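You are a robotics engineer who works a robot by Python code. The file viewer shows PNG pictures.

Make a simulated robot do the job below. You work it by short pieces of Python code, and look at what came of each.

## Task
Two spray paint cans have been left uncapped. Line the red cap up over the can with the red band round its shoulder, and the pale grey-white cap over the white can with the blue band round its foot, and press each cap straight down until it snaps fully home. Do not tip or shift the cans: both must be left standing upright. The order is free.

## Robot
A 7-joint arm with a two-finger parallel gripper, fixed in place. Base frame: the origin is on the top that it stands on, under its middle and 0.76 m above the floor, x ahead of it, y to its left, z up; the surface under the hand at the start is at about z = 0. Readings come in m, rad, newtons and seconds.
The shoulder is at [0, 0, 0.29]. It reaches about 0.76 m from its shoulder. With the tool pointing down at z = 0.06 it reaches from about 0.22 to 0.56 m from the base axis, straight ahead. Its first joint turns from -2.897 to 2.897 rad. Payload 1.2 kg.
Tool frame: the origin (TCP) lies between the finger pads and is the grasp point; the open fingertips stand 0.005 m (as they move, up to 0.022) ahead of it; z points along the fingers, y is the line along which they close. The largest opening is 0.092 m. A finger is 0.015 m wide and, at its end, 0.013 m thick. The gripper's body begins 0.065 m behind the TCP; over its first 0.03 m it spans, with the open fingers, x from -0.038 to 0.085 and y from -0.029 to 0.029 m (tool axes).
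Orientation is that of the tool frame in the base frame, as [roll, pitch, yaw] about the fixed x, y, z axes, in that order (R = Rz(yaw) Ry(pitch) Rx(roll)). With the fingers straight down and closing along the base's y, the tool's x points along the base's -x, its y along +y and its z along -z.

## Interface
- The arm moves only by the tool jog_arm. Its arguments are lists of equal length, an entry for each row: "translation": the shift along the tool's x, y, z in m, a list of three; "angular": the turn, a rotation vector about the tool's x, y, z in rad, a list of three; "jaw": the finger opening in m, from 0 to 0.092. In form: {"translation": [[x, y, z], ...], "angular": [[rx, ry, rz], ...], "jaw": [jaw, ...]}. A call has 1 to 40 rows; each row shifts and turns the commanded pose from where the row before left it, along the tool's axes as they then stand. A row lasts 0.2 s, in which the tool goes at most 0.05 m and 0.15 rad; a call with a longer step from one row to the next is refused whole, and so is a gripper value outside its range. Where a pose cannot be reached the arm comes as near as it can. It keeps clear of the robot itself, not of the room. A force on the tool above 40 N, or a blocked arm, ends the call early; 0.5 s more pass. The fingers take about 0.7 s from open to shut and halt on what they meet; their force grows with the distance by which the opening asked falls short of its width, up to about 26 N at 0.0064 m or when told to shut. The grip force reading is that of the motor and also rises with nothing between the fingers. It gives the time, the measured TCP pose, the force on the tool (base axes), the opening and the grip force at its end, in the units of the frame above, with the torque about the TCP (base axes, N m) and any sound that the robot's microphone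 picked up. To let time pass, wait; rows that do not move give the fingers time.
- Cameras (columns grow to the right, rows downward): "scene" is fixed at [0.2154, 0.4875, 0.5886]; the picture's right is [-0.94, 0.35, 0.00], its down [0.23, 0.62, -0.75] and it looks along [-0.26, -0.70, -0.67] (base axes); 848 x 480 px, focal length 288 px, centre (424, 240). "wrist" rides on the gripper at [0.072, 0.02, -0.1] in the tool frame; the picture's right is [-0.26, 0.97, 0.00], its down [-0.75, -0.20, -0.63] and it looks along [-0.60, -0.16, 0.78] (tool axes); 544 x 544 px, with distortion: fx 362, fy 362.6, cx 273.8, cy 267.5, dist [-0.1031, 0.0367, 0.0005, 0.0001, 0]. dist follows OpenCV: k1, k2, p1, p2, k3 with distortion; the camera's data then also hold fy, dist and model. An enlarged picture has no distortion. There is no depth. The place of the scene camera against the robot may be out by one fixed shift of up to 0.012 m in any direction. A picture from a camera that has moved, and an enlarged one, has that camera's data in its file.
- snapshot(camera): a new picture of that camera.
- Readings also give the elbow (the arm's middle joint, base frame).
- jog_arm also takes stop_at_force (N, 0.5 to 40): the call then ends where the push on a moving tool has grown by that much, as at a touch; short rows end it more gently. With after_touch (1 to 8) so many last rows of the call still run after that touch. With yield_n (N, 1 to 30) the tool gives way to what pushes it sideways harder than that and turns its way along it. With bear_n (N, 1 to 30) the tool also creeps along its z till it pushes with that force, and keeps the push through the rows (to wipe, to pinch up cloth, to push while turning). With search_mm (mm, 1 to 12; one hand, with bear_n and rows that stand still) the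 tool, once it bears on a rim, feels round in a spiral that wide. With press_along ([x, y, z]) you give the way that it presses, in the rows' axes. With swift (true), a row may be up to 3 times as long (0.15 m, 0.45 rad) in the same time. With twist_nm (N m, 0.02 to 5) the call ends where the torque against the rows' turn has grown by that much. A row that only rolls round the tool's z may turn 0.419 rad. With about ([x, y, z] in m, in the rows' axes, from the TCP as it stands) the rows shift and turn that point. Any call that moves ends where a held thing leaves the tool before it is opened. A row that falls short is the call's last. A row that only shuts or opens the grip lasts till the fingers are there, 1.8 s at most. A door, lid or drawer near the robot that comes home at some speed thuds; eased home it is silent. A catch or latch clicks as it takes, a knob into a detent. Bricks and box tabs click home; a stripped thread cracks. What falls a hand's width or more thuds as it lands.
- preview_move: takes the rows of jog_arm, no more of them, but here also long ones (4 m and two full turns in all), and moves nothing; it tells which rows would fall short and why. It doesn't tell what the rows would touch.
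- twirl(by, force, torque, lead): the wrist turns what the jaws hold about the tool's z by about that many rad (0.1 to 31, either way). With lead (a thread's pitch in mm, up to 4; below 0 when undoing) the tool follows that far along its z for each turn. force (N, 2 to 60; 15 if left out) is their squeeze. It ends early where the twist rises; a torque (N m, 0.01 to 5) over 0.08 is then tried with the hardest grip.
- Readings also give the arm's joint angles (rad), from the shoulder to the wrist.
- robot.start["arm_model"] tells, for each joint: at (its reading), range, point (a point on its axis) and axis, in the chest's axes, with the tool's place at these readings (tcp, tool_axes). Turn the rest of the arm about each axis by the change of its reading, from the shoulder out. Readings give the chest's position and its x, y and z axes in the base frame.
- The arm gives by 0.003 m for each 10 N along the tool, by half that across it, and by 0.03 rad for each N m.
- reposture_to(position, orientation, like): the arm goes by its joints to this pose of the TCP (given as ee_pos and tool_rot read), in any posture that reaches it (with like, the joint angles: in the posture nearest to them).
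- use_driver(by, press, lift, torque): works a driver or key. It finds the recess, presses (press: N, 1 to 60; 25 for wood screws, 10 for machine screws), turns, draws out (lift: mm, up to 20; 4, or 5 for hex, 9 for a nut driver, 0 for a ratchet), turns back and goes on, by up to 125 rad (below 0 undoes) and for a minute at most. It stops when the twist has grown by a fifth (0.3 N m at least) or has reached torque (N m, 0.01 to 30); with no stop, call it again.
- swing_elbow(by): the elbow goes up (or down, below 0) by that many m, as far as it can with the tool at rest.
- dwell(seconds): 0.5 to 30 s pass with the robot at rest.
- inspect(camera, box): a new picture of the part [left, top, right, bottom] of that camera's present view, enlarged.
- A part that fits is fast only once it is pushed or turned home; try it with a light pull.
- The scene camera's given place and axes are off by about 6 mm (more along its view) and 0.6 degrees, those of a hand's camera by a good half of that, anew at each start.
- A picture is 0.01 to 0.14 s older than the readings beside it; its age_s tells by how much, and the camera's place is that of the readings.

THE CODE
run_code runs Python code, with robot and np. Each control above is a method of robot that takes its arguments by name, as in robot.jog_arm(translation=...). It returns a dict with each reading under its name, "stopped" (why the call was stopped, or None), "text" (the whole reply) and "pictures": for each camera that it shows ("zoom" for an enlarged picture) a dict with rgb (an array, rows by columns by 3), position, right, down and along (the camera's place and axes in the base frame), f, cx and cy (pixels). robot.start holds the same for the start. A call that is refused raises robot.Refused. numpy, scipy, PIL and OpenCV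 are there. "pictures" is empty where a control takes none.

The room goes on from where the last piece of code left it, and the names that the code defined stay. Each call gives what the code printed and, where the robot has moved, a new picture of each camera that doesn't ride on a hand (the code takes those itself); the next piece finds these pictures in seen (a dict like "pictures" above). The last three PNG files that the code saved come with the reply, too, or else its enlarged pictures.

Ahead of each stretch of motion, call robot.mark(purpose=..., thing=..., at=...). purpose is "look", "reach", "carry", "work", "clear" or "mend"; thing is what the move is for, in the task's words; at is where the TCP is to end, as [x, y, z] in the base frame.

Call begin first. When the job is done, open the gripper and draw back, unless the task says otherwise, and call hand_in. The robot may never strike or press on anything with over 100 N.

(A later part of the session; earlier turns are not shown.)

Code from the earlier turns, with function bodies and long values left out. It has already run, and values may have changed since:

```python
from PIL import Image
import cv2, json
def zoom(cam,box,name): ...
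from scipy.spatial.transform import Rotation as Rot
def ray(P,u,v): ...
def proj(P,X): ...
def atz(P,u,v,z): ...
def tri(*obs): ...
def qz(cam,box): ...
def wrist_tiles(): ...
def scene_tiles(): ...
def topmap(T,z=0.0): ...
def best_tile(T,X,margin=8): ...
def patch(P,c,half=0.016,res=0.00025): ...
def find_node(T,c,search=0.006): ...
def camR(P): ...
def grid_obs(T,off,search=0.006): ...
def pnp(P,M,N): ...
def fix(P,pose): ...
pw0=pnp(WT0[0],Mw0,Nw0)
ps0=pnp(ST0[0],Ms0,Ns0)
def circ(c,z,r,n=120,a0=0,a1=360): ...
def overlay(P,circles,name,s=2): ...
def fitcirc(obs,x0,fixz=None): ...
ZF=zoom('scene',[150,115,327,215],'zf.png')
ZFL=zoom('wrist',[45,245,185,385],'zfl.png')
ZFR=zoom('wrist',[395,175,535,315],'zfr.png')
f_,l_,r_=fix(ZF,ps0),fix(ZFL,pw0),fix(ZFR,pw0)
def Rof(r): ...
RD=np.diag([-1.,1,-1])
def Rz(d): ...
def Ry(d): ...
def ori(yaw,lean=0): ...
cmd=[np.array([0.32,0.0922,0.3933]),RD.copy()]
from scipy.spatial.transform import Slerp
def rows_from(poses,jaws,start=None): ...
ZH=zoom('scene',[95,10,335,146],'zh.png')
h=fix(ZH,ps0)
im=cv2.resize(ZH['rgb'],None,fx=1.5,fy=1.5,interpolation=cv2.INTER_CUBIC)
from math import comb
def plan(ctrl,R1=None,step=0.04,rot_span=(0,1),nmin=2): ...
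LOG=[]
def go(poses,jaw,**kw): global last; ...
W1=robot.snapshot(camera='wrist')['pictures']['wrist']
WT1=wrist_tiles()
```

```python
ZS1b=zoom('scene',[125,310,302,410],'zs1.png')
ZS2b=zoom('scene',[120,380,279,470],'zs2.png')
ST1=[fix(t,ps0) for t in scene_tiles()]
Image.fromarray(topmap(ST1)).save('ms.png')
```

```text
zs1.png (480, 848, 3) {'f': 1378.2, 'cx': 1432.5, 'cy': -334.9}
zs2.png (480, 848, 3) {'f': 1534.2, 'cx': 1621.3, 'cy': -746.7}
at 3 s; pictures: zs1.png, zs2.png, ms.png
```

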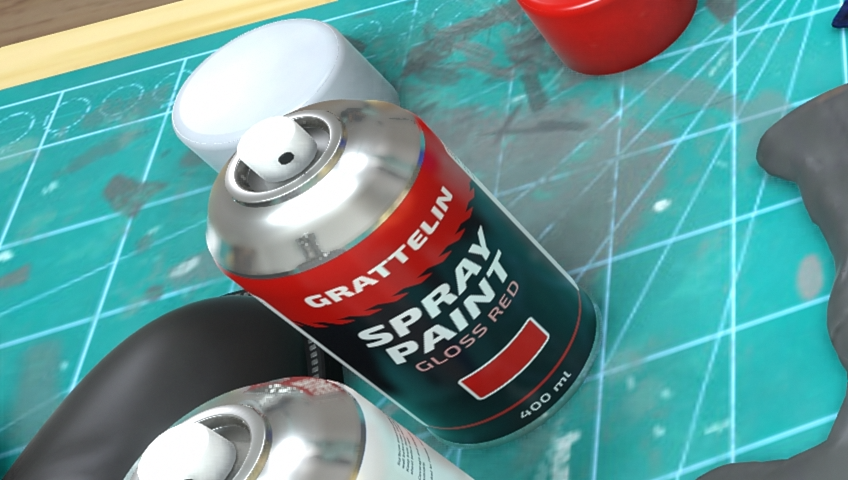

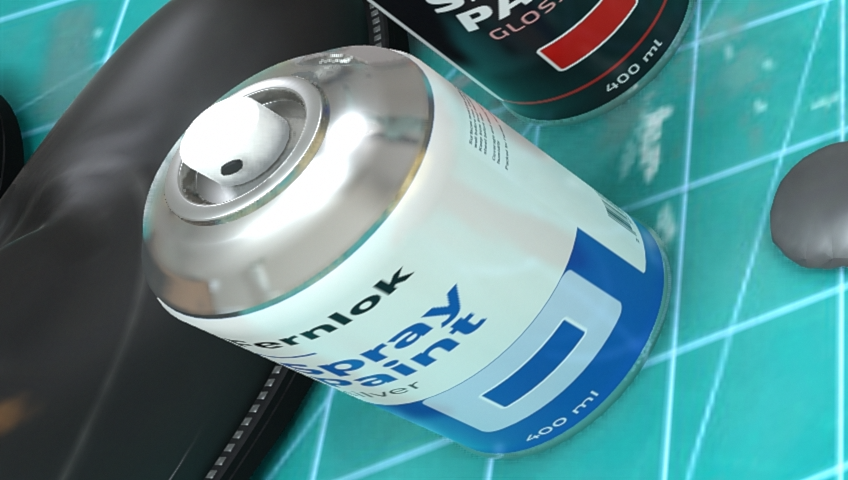

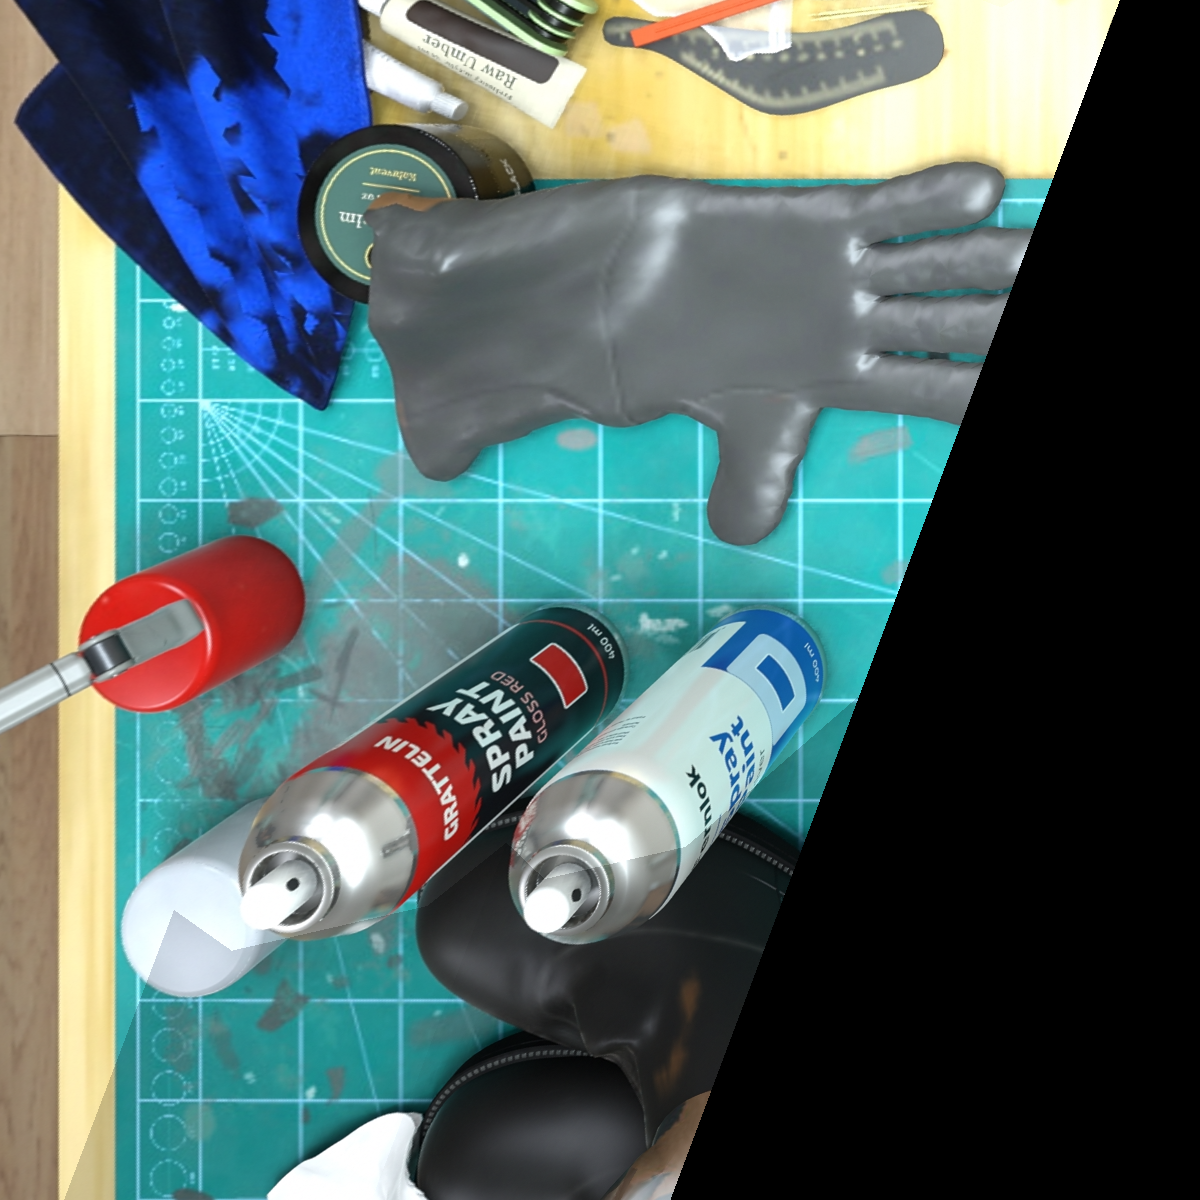

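```python
s1b=fix(ZS1b,ps0)
print('red can shoulder',fitcirc([(s1b,[(228,272),(262,279),(310,270),(360,241),(400,201),(421,165),(424,135)])],[.48,.13,0.144,.032],0.1443))
print('red can cup',fitcirc([(s1b,[(226,182),(238,202),(268,205),(305,188),(333,158),(341,130),(330,113)])],[.48,.13,0.16,.016],0.1645))
print('red can bottom',fitcirc([(s1b,[(450,446),(480,449),(525,434),(570,397),(595,350),(598,315)])],[.48,.13,0.0,.032],0.001))
sv=[cmd[0].copy(),cmd[1].copy()]
cmd[:]=[np.array([0.32,0.0922,0.3933]),RD.copy()]
pp=plan([[0.451,-0.03,0.26],[0.451,-0.03,0.085]],ori(30),rot_span=(0,0.7),step=0.005)
cmd[:]=sv
pts=np.array([[sx*.009,sy*.065,z] for sx in(-1,1) for sy in(-1,1) for z in(.005,-.035)]+[[x,y,z] for x in(-.04,.095) for y in(-.04,.04) for z in(-.065,-.12)])
m=9
for p,R in pp:
    Q=p+pts@R.T
    d=np.hypot(np.maximum(np.hypot(Q[:,0]-.482,Q[:,1]-.072)-.033,0),np.maximum(Q[:,2]-.18,0));m=min(m,d.min())
print('least clearance of the hand to the old can place',m)
# hand-eye from the start view
tcp0_mat=np.array([0.319,0.092,0.3918])
HE_p=RD.T@(pw0[0]-tcp0_mat);HE_R=RD.T@pw0[1];print(HE_p)
OFF=np.array([0.32,0.0922,0.3933])-tcp0_mat
def wpose(): return (cmd[0]-OFF+cmd[1]@HE_p,cmd[1]@HE_R)
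def locate(T):
    g=wpose();Tf=[fix(t,g) for t in T]
    M,N=grid_obs(Tf,np.zeros(3),0.004)
    p=pnp(Tf[0],M,N);R=p[1]@HE_R.T
    print('tcp in mat',p[0]-R@HE_p,'cmd-tcp',cmd[0]-(p[0]-R@HE_p));return p
pw1=locate(WT1)
W1f=fix(W1,pw1)
overlay(W1f,[circ((.45,-.03),0,.0322),circ((.45,-.03),0.048,.0317),circ((.58,-.01),0,.0322),circ((.58,-.01),0.048,.0317),circ((.4845,.131),0,.033)],'w1.png')
```

```text
red can shoulder (array([0.4843, 0.1312, 0.145 , 0.0314]), np.float64(0.25))
red can cup (array([0.4841, 0.132 , 0.16  , 0.0164]), np.float64(0.38))
red can bottom (array([0.484 , 0.1329, 0.4984, 0.0323]), np.float64(0.21))
least clearance of the hand to the old can place 0.016605338356390574
[ 0.0678  0.0183 -0.0949]
n 6 inl 6 med 0.101 dp [ 0.0004 -0.     -0.0003] drot deg [-0.1044 -0.2546  0.0458]
tcp in mat [ 0.4508 -0.0303  0.0835] cmd-tcp [0.0002 0.0003 0.0015]
at 3 s; pictures: w1.png
```

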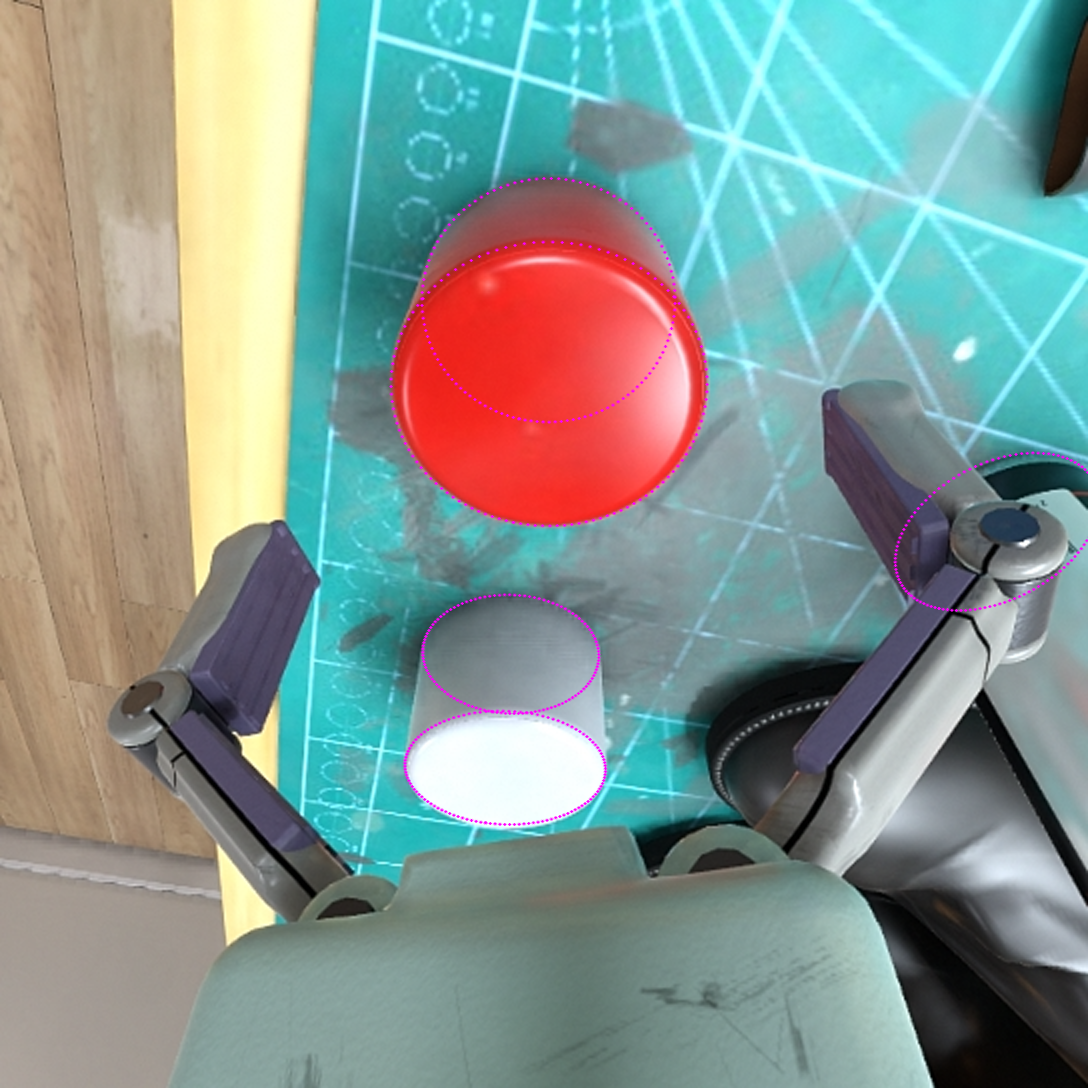

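```python
robot.mark(purpose='reach',thing='red cap',at=[0.4505,-0.030,0.0315])
ps=plan([[0.4505,-0.030,0.0315]],step=0.025)
ps2=ps+[ps[-1]]*2
go(ps2,list(np.linspace(0.088,0.078,len(ps)))+[0.05,0.05])
W2=robot.snapshot(camera='wrist')['pictures']['wrist']
WT2=wrist_tiles()
overlay(fix(W2,wpose()),[circ((.45,-.03),0,.0322),circ((.45,-.03),0.048,.0317)],'w2.png')
ZG=qz('scene',[170,255,329,345])
overlay(fix(ZG,ps0),[circ((.45,-.03),0,.0322),circ((.45,-.03),0.048,.0317)],'zg.png',1.5)
```

```text
t: 4.8
ee_pos: [0.4504, -0.0306, 0.0315]
tool_rot: [-3.138, 0.001, -2.619]
ft_force: [-0.1, -0.2, 1.3]
mean force: [-0.6, 0.03, 1.78]
moment: [-0.03, -0.04, -0.04]
width: 0.0657
finger_force: 26.2
joint angles: [-0.061, 1.018, -0.239, 1.464, -0.255, 0.654, -0.433]
elbow: [0.2601, 0.0091, 0.4158]
joints allow a turn about the tool's z of: [4.363, -3.142]
chest position: [-0.0006, 0.0008, 0.2907]
chest axes: [[1.0, 0.0, 0.0], [0.0, 1.0, 0.0], [0.0, 0.0, 1.0]]
cmd [ 0.4505 -0.03    0.0315] err [-0.0001 -0.0006  0.    ] rot err deg [-0.1497 -0.1525 -0.0577]
at 5 s; pictures: scene, w2.png, zg.png
```

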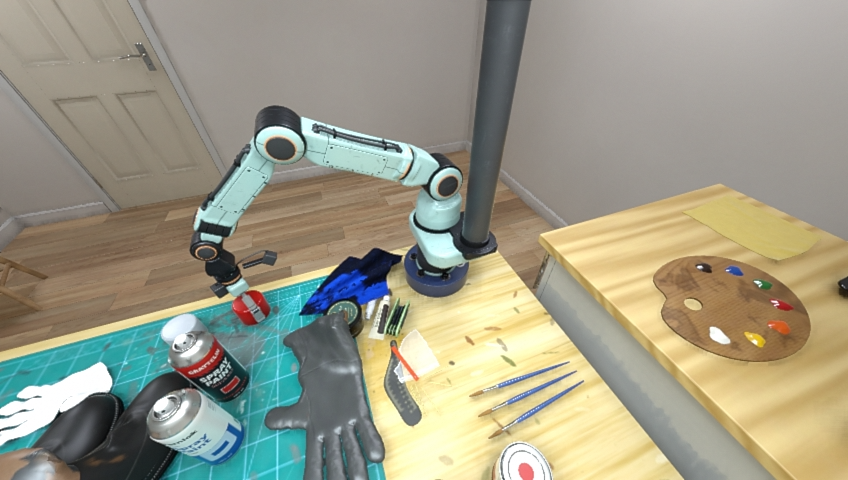

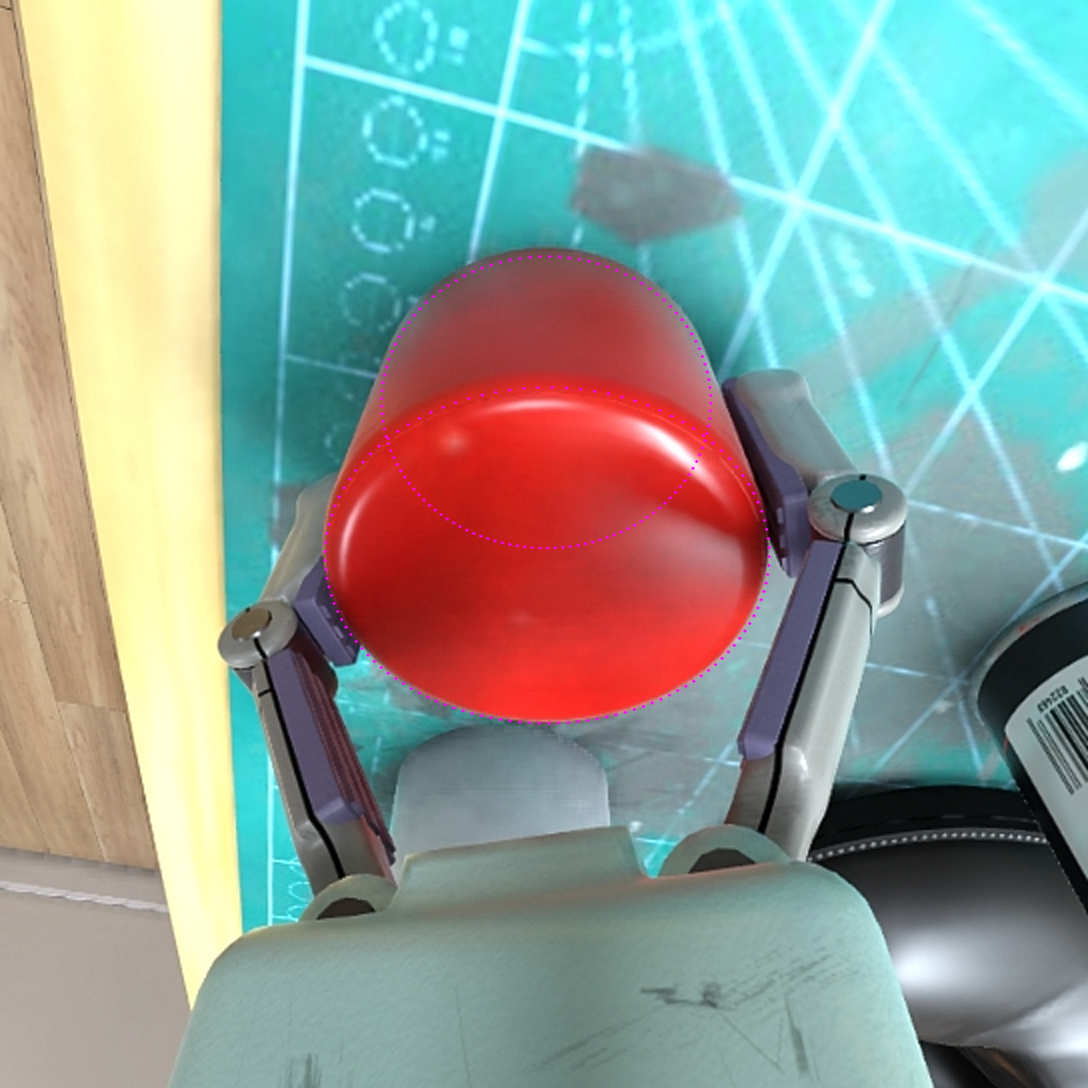

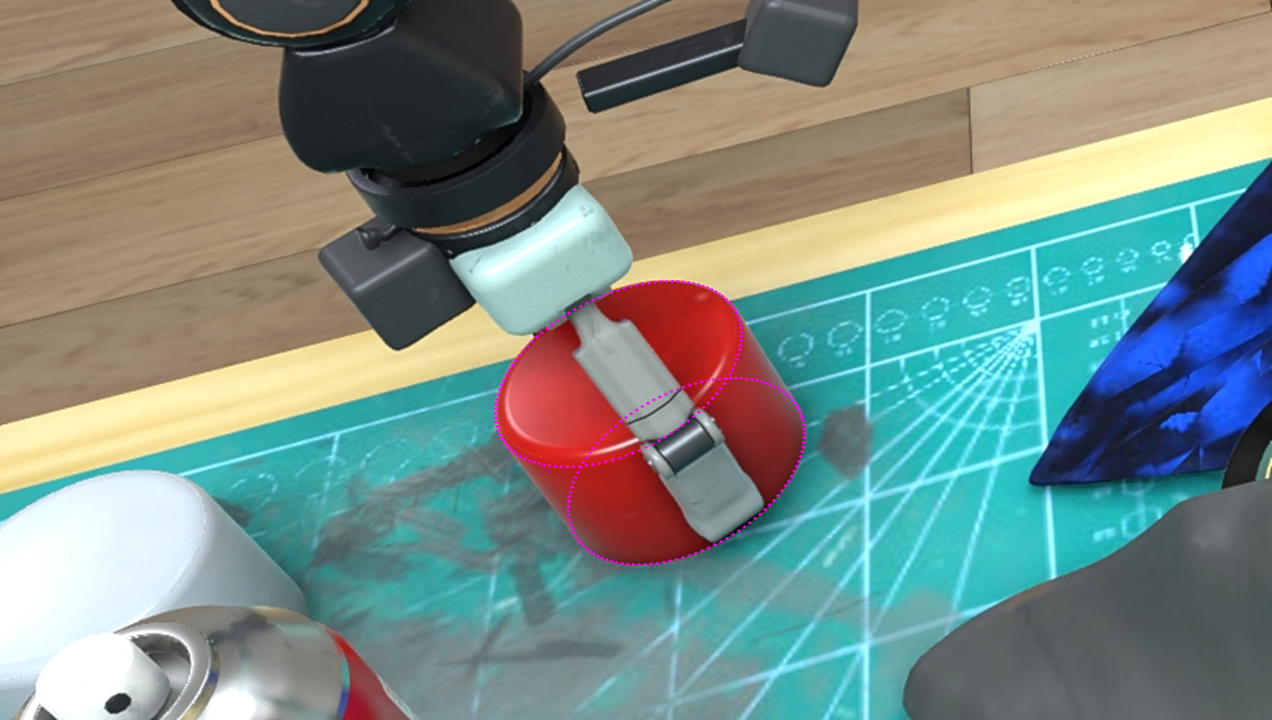

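```python
RC=np.array([0.4842,0.1318]);WC=np.array([0.4845,0.2308])
tgt=[RC[0]+0.0005,RC[1],0.226]
ctrl=[[0.4505,-0.03,0.24],[0.468,0.055,0.275],tgt]
fine=plan(ctrl,ori(45),step=0.004)
cl=min(np.hypot(max(np.hypot(*(p[:2]-RC))-0.033-0.052,0),max(p[2]-0.0315-0.178,0)) for p,_ in fine);print('clear',cl)
assert cl>0.012
robot.mark(purpose='carry',thing='red cap',at=tgt)
go(plan(ctrl,ori(45),rot_span=(0.15,0.9)),0.05)
W3=robot.snapshot(camera='wrist')['pictures']['wrist']
WT3=wrist_tiles()
pw3=locate(WT3)
zb=0.226-0.0315
cs=[circ(RC,zb,.0322),circ(RC,zb+0.048,.0317),circ(RC,0.1443,.0313),circ(RC,0.1645,.0166),circ(RC,0,.0325)]
overlay(fix(W3,pw3),cs,'w2.png')
ZG=qz('scene',[70,275,309,410])
overlay(fix(ZG,ps0),cs,'zg.png',2)
```

```text
clear 0.016500000000000015
t: 7.8
ee_pos: [0.4835, 0.1322, 0.226]
tool_rot: [-3.138, -0.003, -2.36]
ft_force: [0.1, -1.1, -0.5]
moment: [0.03, -0.01, -0.01]
width: 0.0657
finger_force: 25.7
joint angles: [-0.284, 0.834, -0.087, 1.0, -0.23, 1.302, -0.333]
elbow: [0.2267, 0.061, 0.4618]
joints allow a turn about the tool's z of: [4.887, -3.84]
chest position: [-0.0006, 0.0008, 0.2907]
chest axes: [[1.0, 0.0, 0.0], [0.0, 1.0, 0.0], [0.0, 0.0, 1.0]]
cmd [0.4847 0.1318 0.226 ] err [-0.0012  0.0004  0.    ] rot err deg [-0.2671 -0.0235 -0.2177]
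n 20 inl 20 med 0.069 dp [ 0.0002 -0.0002  0.0002] drot deg [-0.2236 -0.0435 -0.223 ]
tcp in mat [0.4841 0.1308 0.2246] cmd-tcp [0.0006 0.001  0.0014]
at 8 s; pictures: scene, w2.png, zg.png
```

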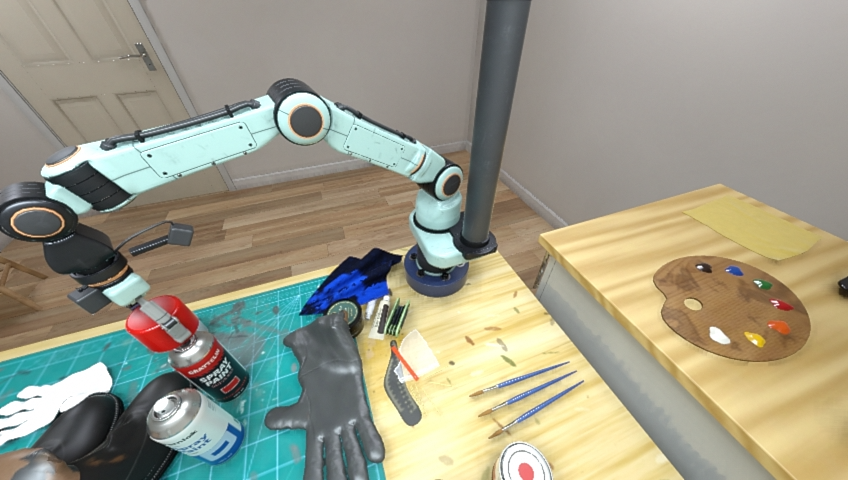

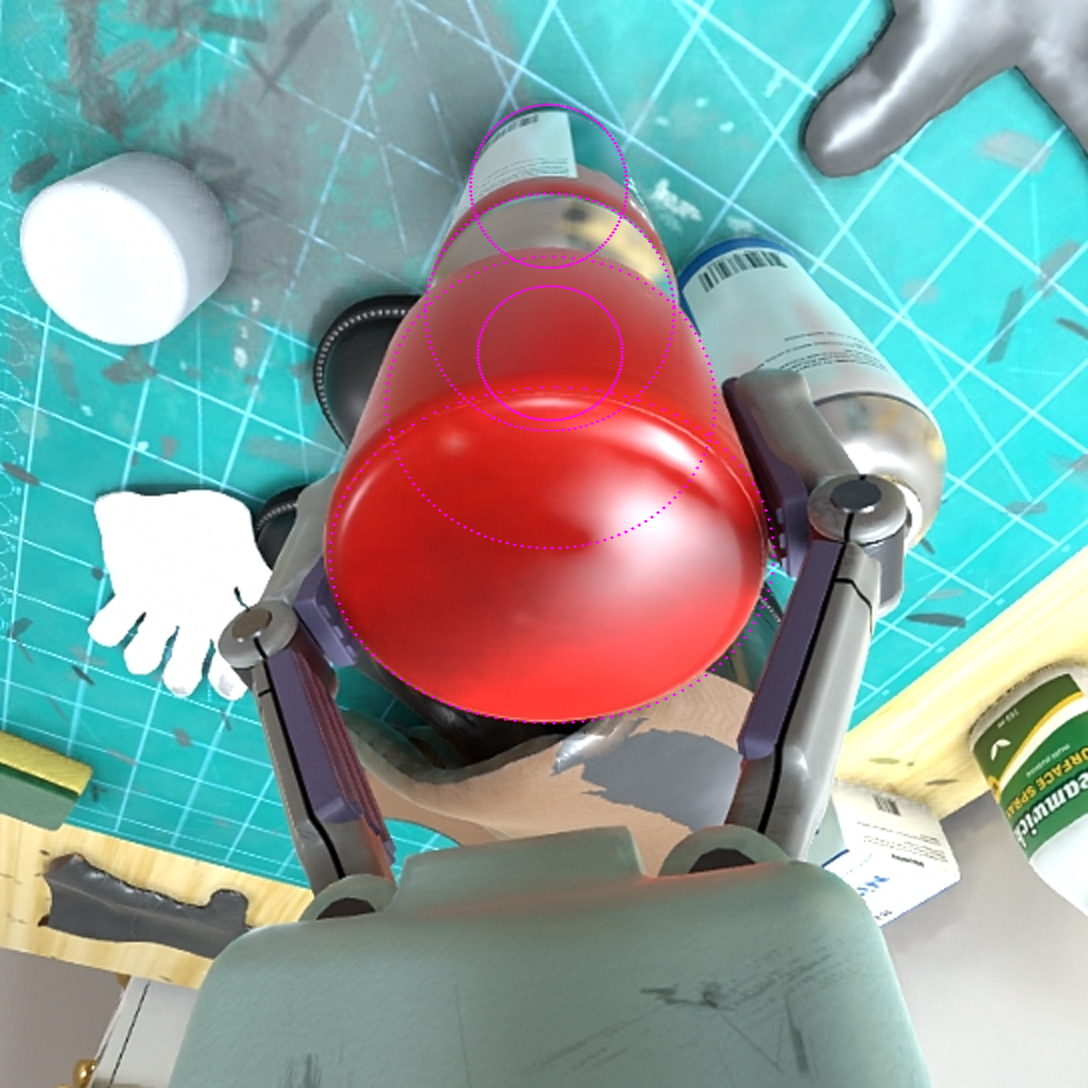

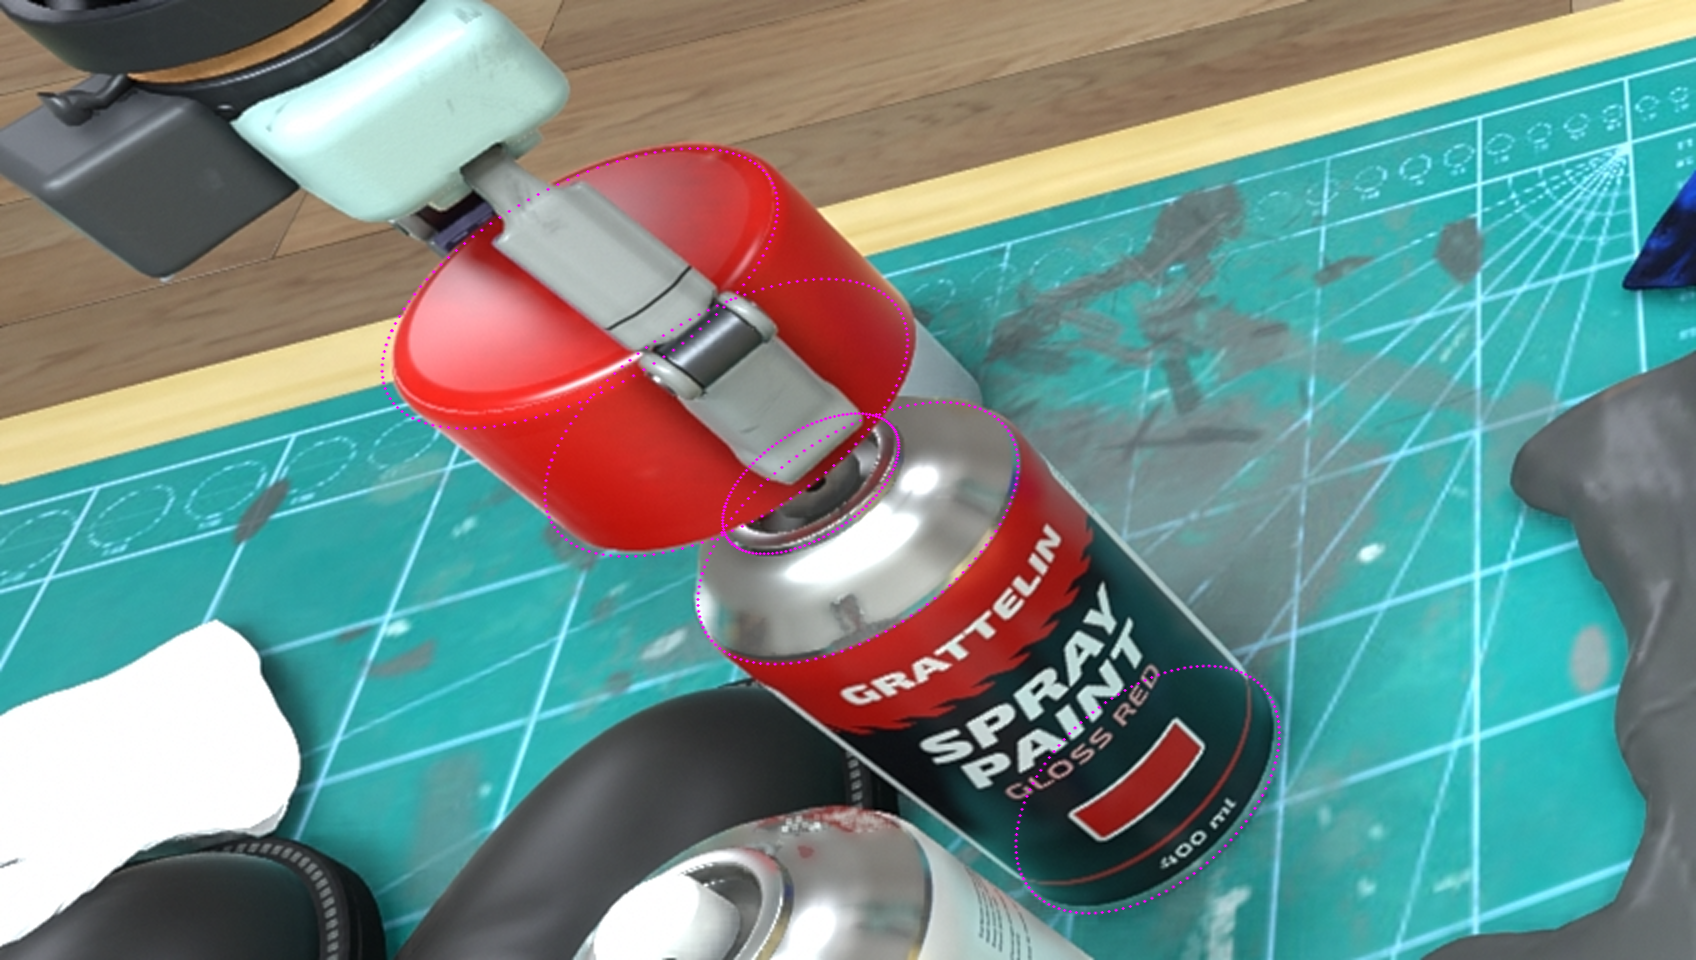

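```python
tgt=[0.4857,0.1324,0.187]
robot.mark(purpose='carry',thing='red cap',at=tgt)
go(plan([[tgt[0],tgt[1],0.215],tgt],step=0.015),0.05)
WT4=wrist_tiles()
pw4=locate(WT4)
zb=0.187-0.0315
cs=[circ(RC,zb,.0322),circ(RC,zb+0.048,.0317),circ(RC,0.1443,.0313),circ(RC,0,.0325)]
ZW=qz('wrist',[170,50,380,260])
overlay(fix(ZW,pw4),cs,'w2.png')
ZG=qz('scene',[110,300,287,400])
overlay(fix(ZG,ps0),cs,'zg.png',2)
```

```text
t: 9.1
ee_pos: [0.4855, 0.133, 0.1863]
tool_rot: [-3.138, -0.003, -2.36]
ft_force: [0.0, -0.8, -0.3]
moment: [0.05, 0.0, 0.02]
width: 0.0657
finger_force: 26.1
joint angles: [-0.302, 0.876, -0.113, 1.068, -0.227, 1.19, -0.342]
elbow: [0.2322, 0.067, 0.4527]
joints allow a turn about the tool's z of: [4.712, -3.665]
chest position: [-0.0006, 0.0008, 0.2907]
chest axes: [[1.0, 0.0, 0.0], [0.0, 1.0, 0.0], [0.0, 0.0, 1.0]]
cmd [0.4857 0.1324 0.187 ] err [-0.0002  0.0006 -0.0007] rot err deg [-0.2671 -0.0235 -0.2177]
n 15 inl 15 med 0.037 dp [-0.0004  0.0003  0.0006] drot deg [-0.2086 -0.0617 -0.2286]
tcp in mat [0.4846 0.1319 0.1861] cmd-tcp [0.0011 0.0005 0.0009]
at 9 s; pictures: scene, w2.png, zg.png
```

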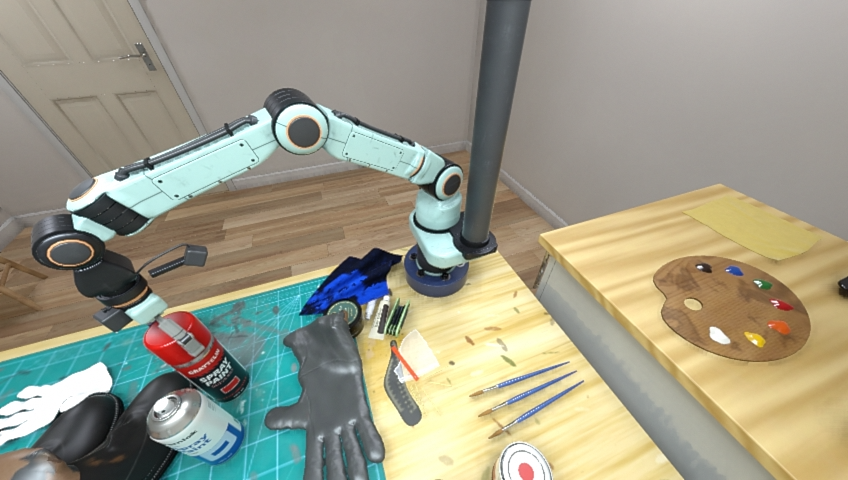

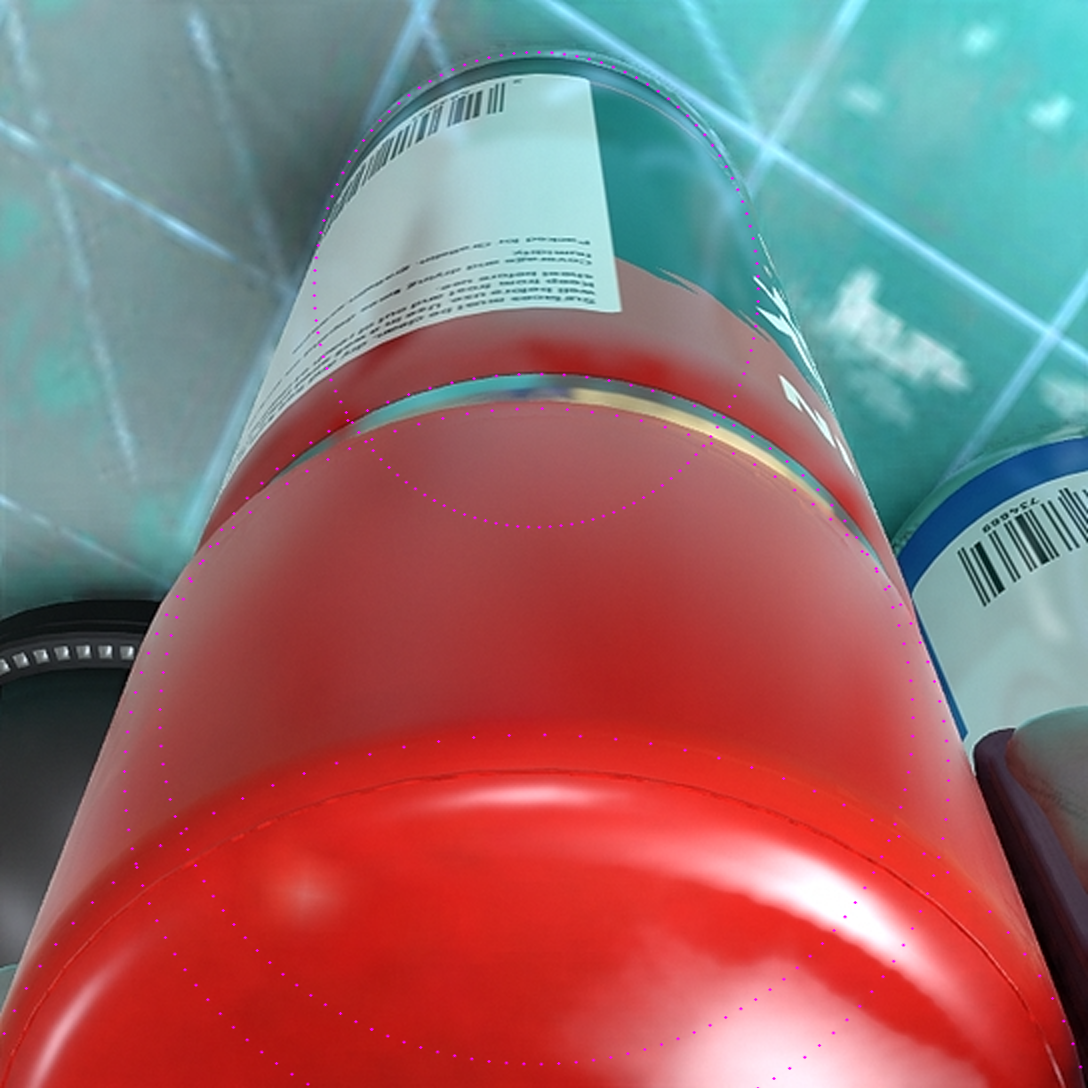

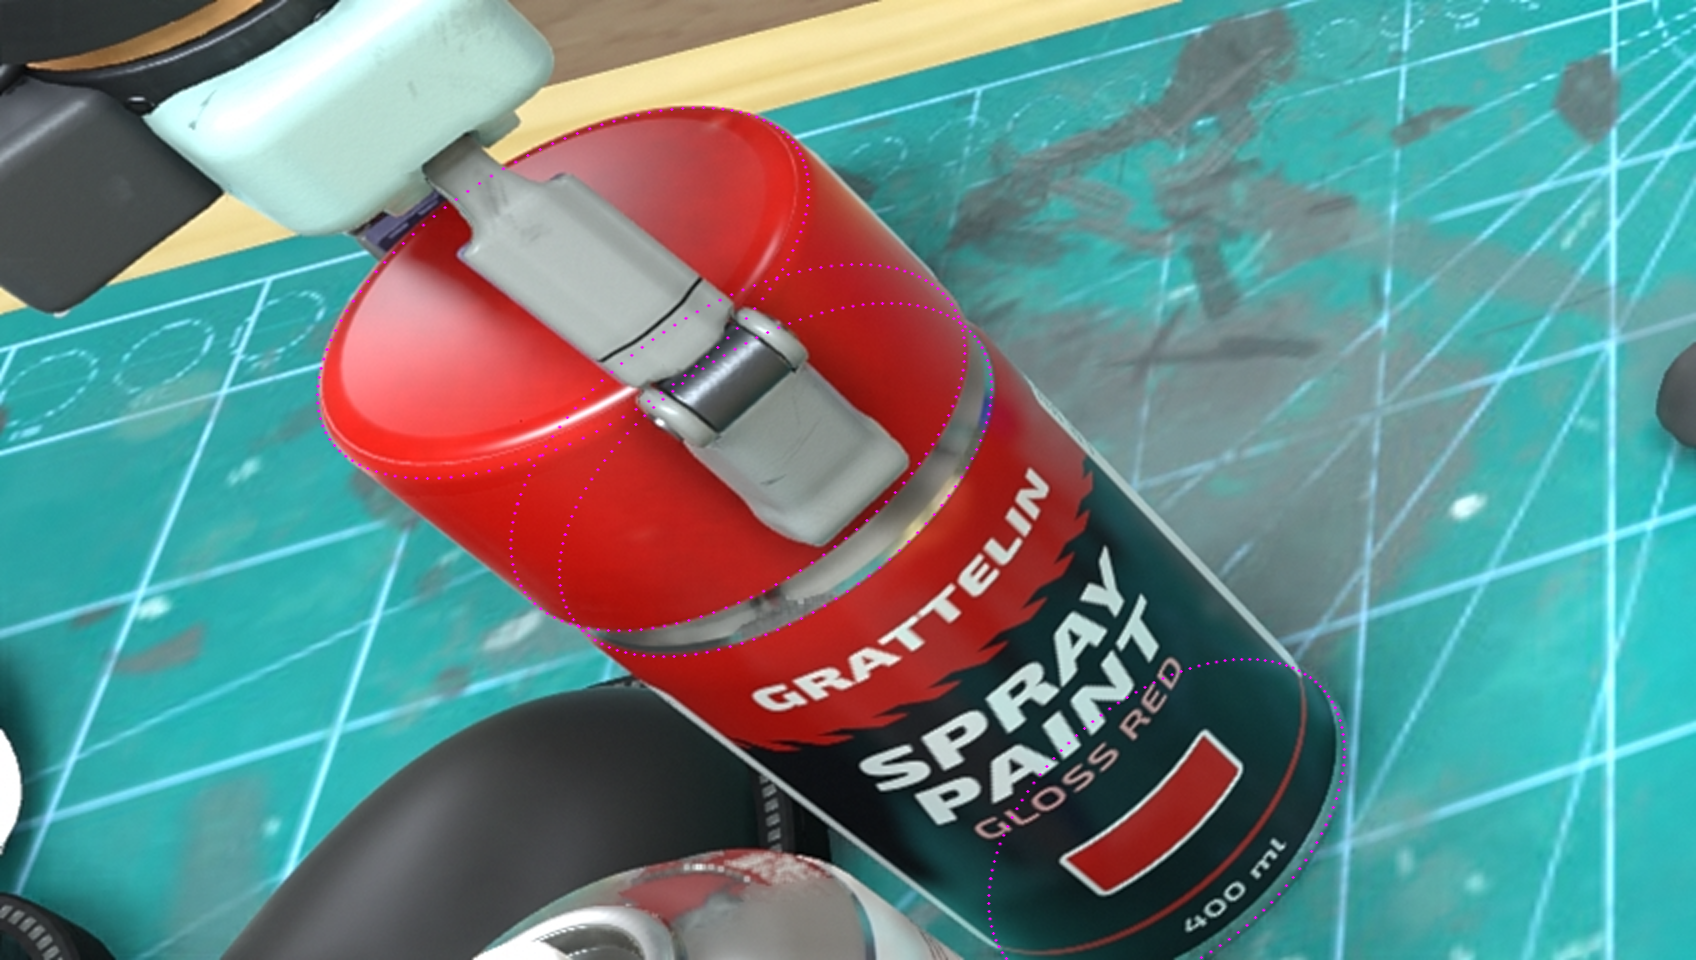

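```python
tgt=[0.4859,0.1326,0.174]
robot.mark(purpose='work',thing='red cap',at=tgt)
go(plan([tgt],step=0.003),0.05,stop_at_force=30)
def chk(C,box=[110,300,287,400],h=0.0315):
    zb=last['ee_pos'][2]-h
    cs=[circ(C,zb,.0322),circ(C,zb+0.048,.0317),circ(C,0.1443,.0313,60),circ(C,0,.0325)]
    global ZW,ZG
    ZW=qz('wrist',[130,40,430,340]);Image.fromarray(ZW['rgb']).resize((1088,1088),Image.LANCZOS).save('w2.png')
    ZG=qz('scene',box);overlay(fix(ZG,ps0),cs,'zg.png',2)
chk(RC)
```

```text
t: 10.8
ee_pos: [0.4846, 0.132, 0.1797]
tool_rot: [-3.138, -0.001, -2.36]
ft_force: [-2.3, -0.3, 12.9]
moment: [0.0, 0.06, -0.02]
width: 0.0657
finger_force: 25.6
joint angles: [-0.305, 0.883, -0.117, 1.08, -0.225, 1.169, -0.344]
elbow: [0.2353, 0.0697, 0.4514]
joints allow a turn about the tool's z of: [4.712, -3.665]
chest position: [-0.0007, 0.0008, 0.2907]
chest axes: [[1.0, 0.0, 0.0002], [0.0, 1.0, 0.0001], [-0.0002, -0.0001, 1.0]]
cmd [0.4859 0.1326 0.174 ] err [-0.0013 -0.0006  0.0057] rot err deg [-0.1863 -0.1047 -0.2179]
at 11 s; pictures: scene, w2.png, zg.png
```

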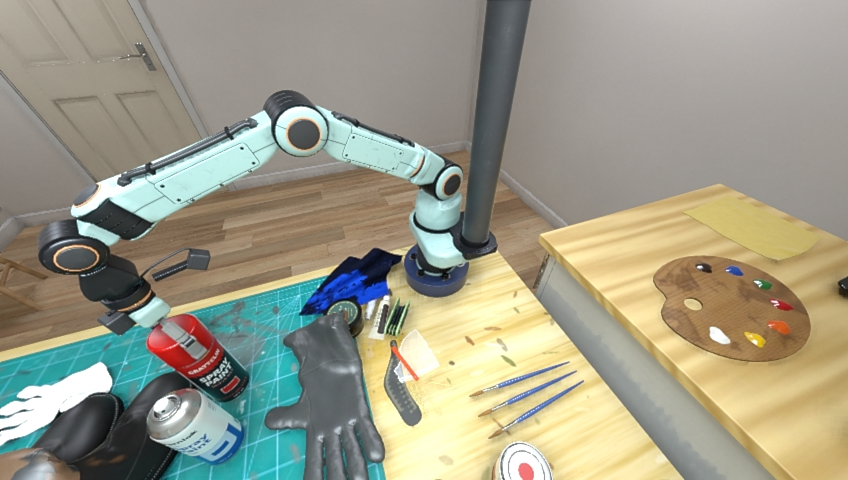

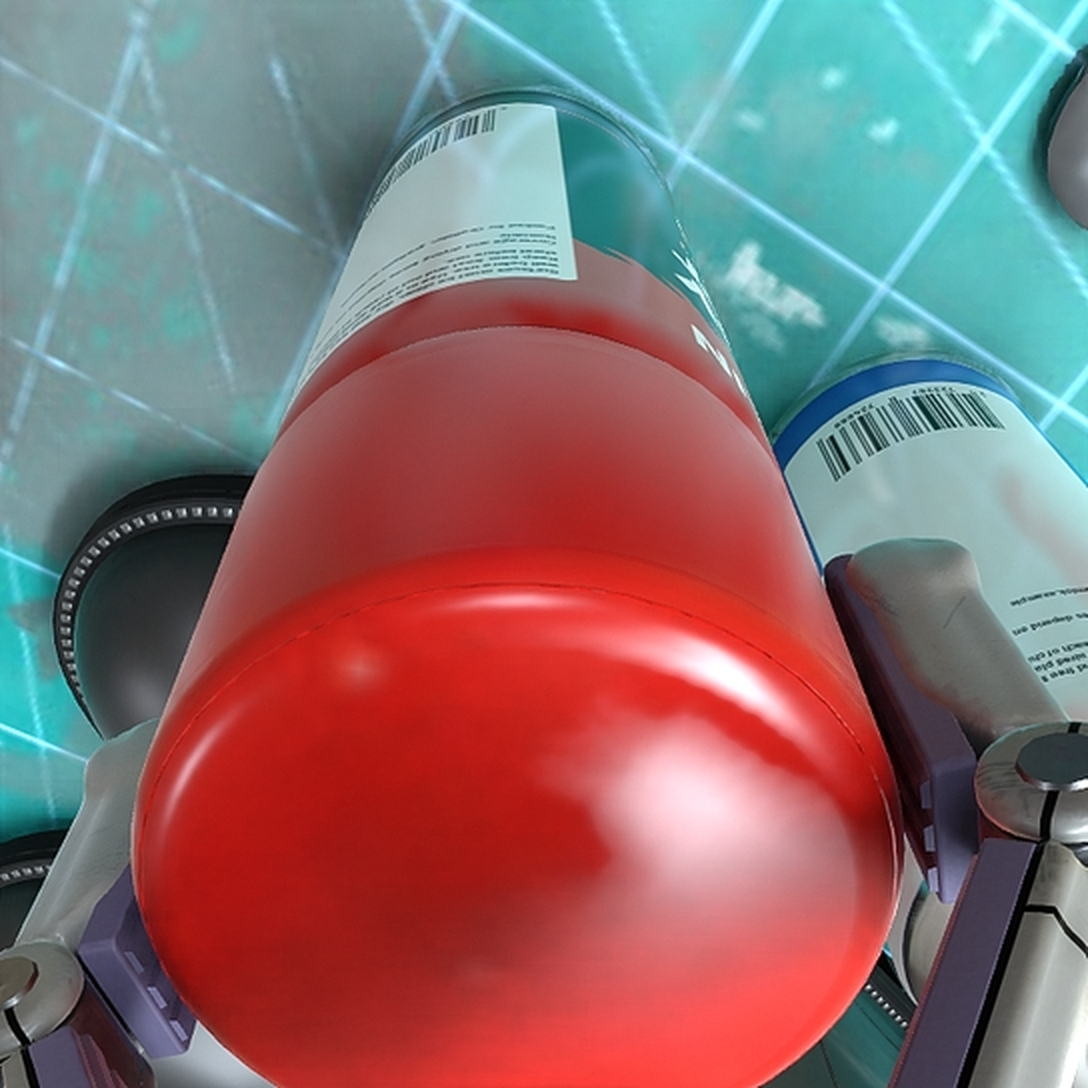

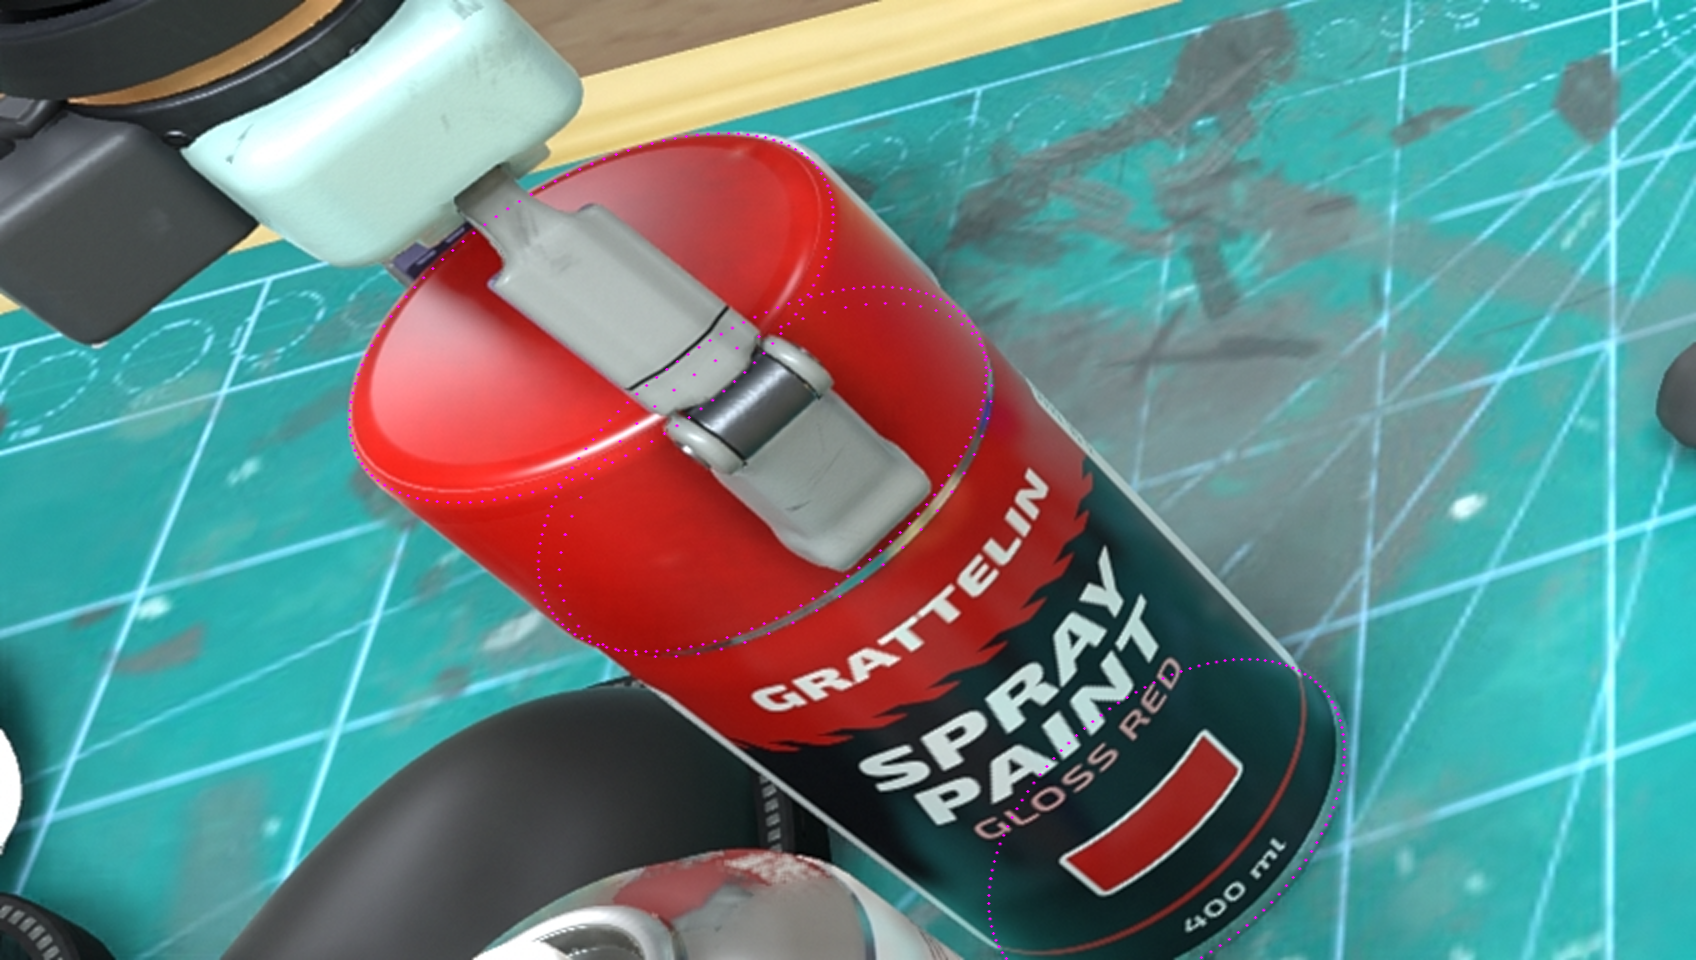

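```python
tgt=[0.4852,0.1326,0.166]
robot.mark(purpose='work',thing='red cap',at=[0.485,0.1326,0.175])
go(plan([tgt],step=0.0025),0.05)
chk(RC)
```

```text
t: 12.1
ee_pos: [0.4855, 0.1336, 0.1732]
tool_rot: [-3.137, 0.005, -2.352]
ft_force: [-1.5, 1.0, 16.7]
moment: [0.03, 0.08, 0.14]
width: 0.0652
finger_force: 26.0
joint angles: [-0.307, 0.89, -0.12, 1.091, -0.227, 1.148, -0.351]
elbow: [0.2342, 0.0704, 0.4473]
joints allow a turn about the tool's z of: [4.712, -3.665]
chest position: [-0.0007, 0.0008, 0.2907]
chest axes: [[1.0, 0.0, 0.0003], [0.0, 1.0, 0.0001], [-0.0003, -0.0001, 1.0]]
heard: snap
cmd [0.4852 0.1326 0.166 ] err [0.0003 0.001  0.0072] rot err deg [ 0.0173 -0.3886  0.2397]
at 12 s; pictures: scene, w2.png, zg.png
```

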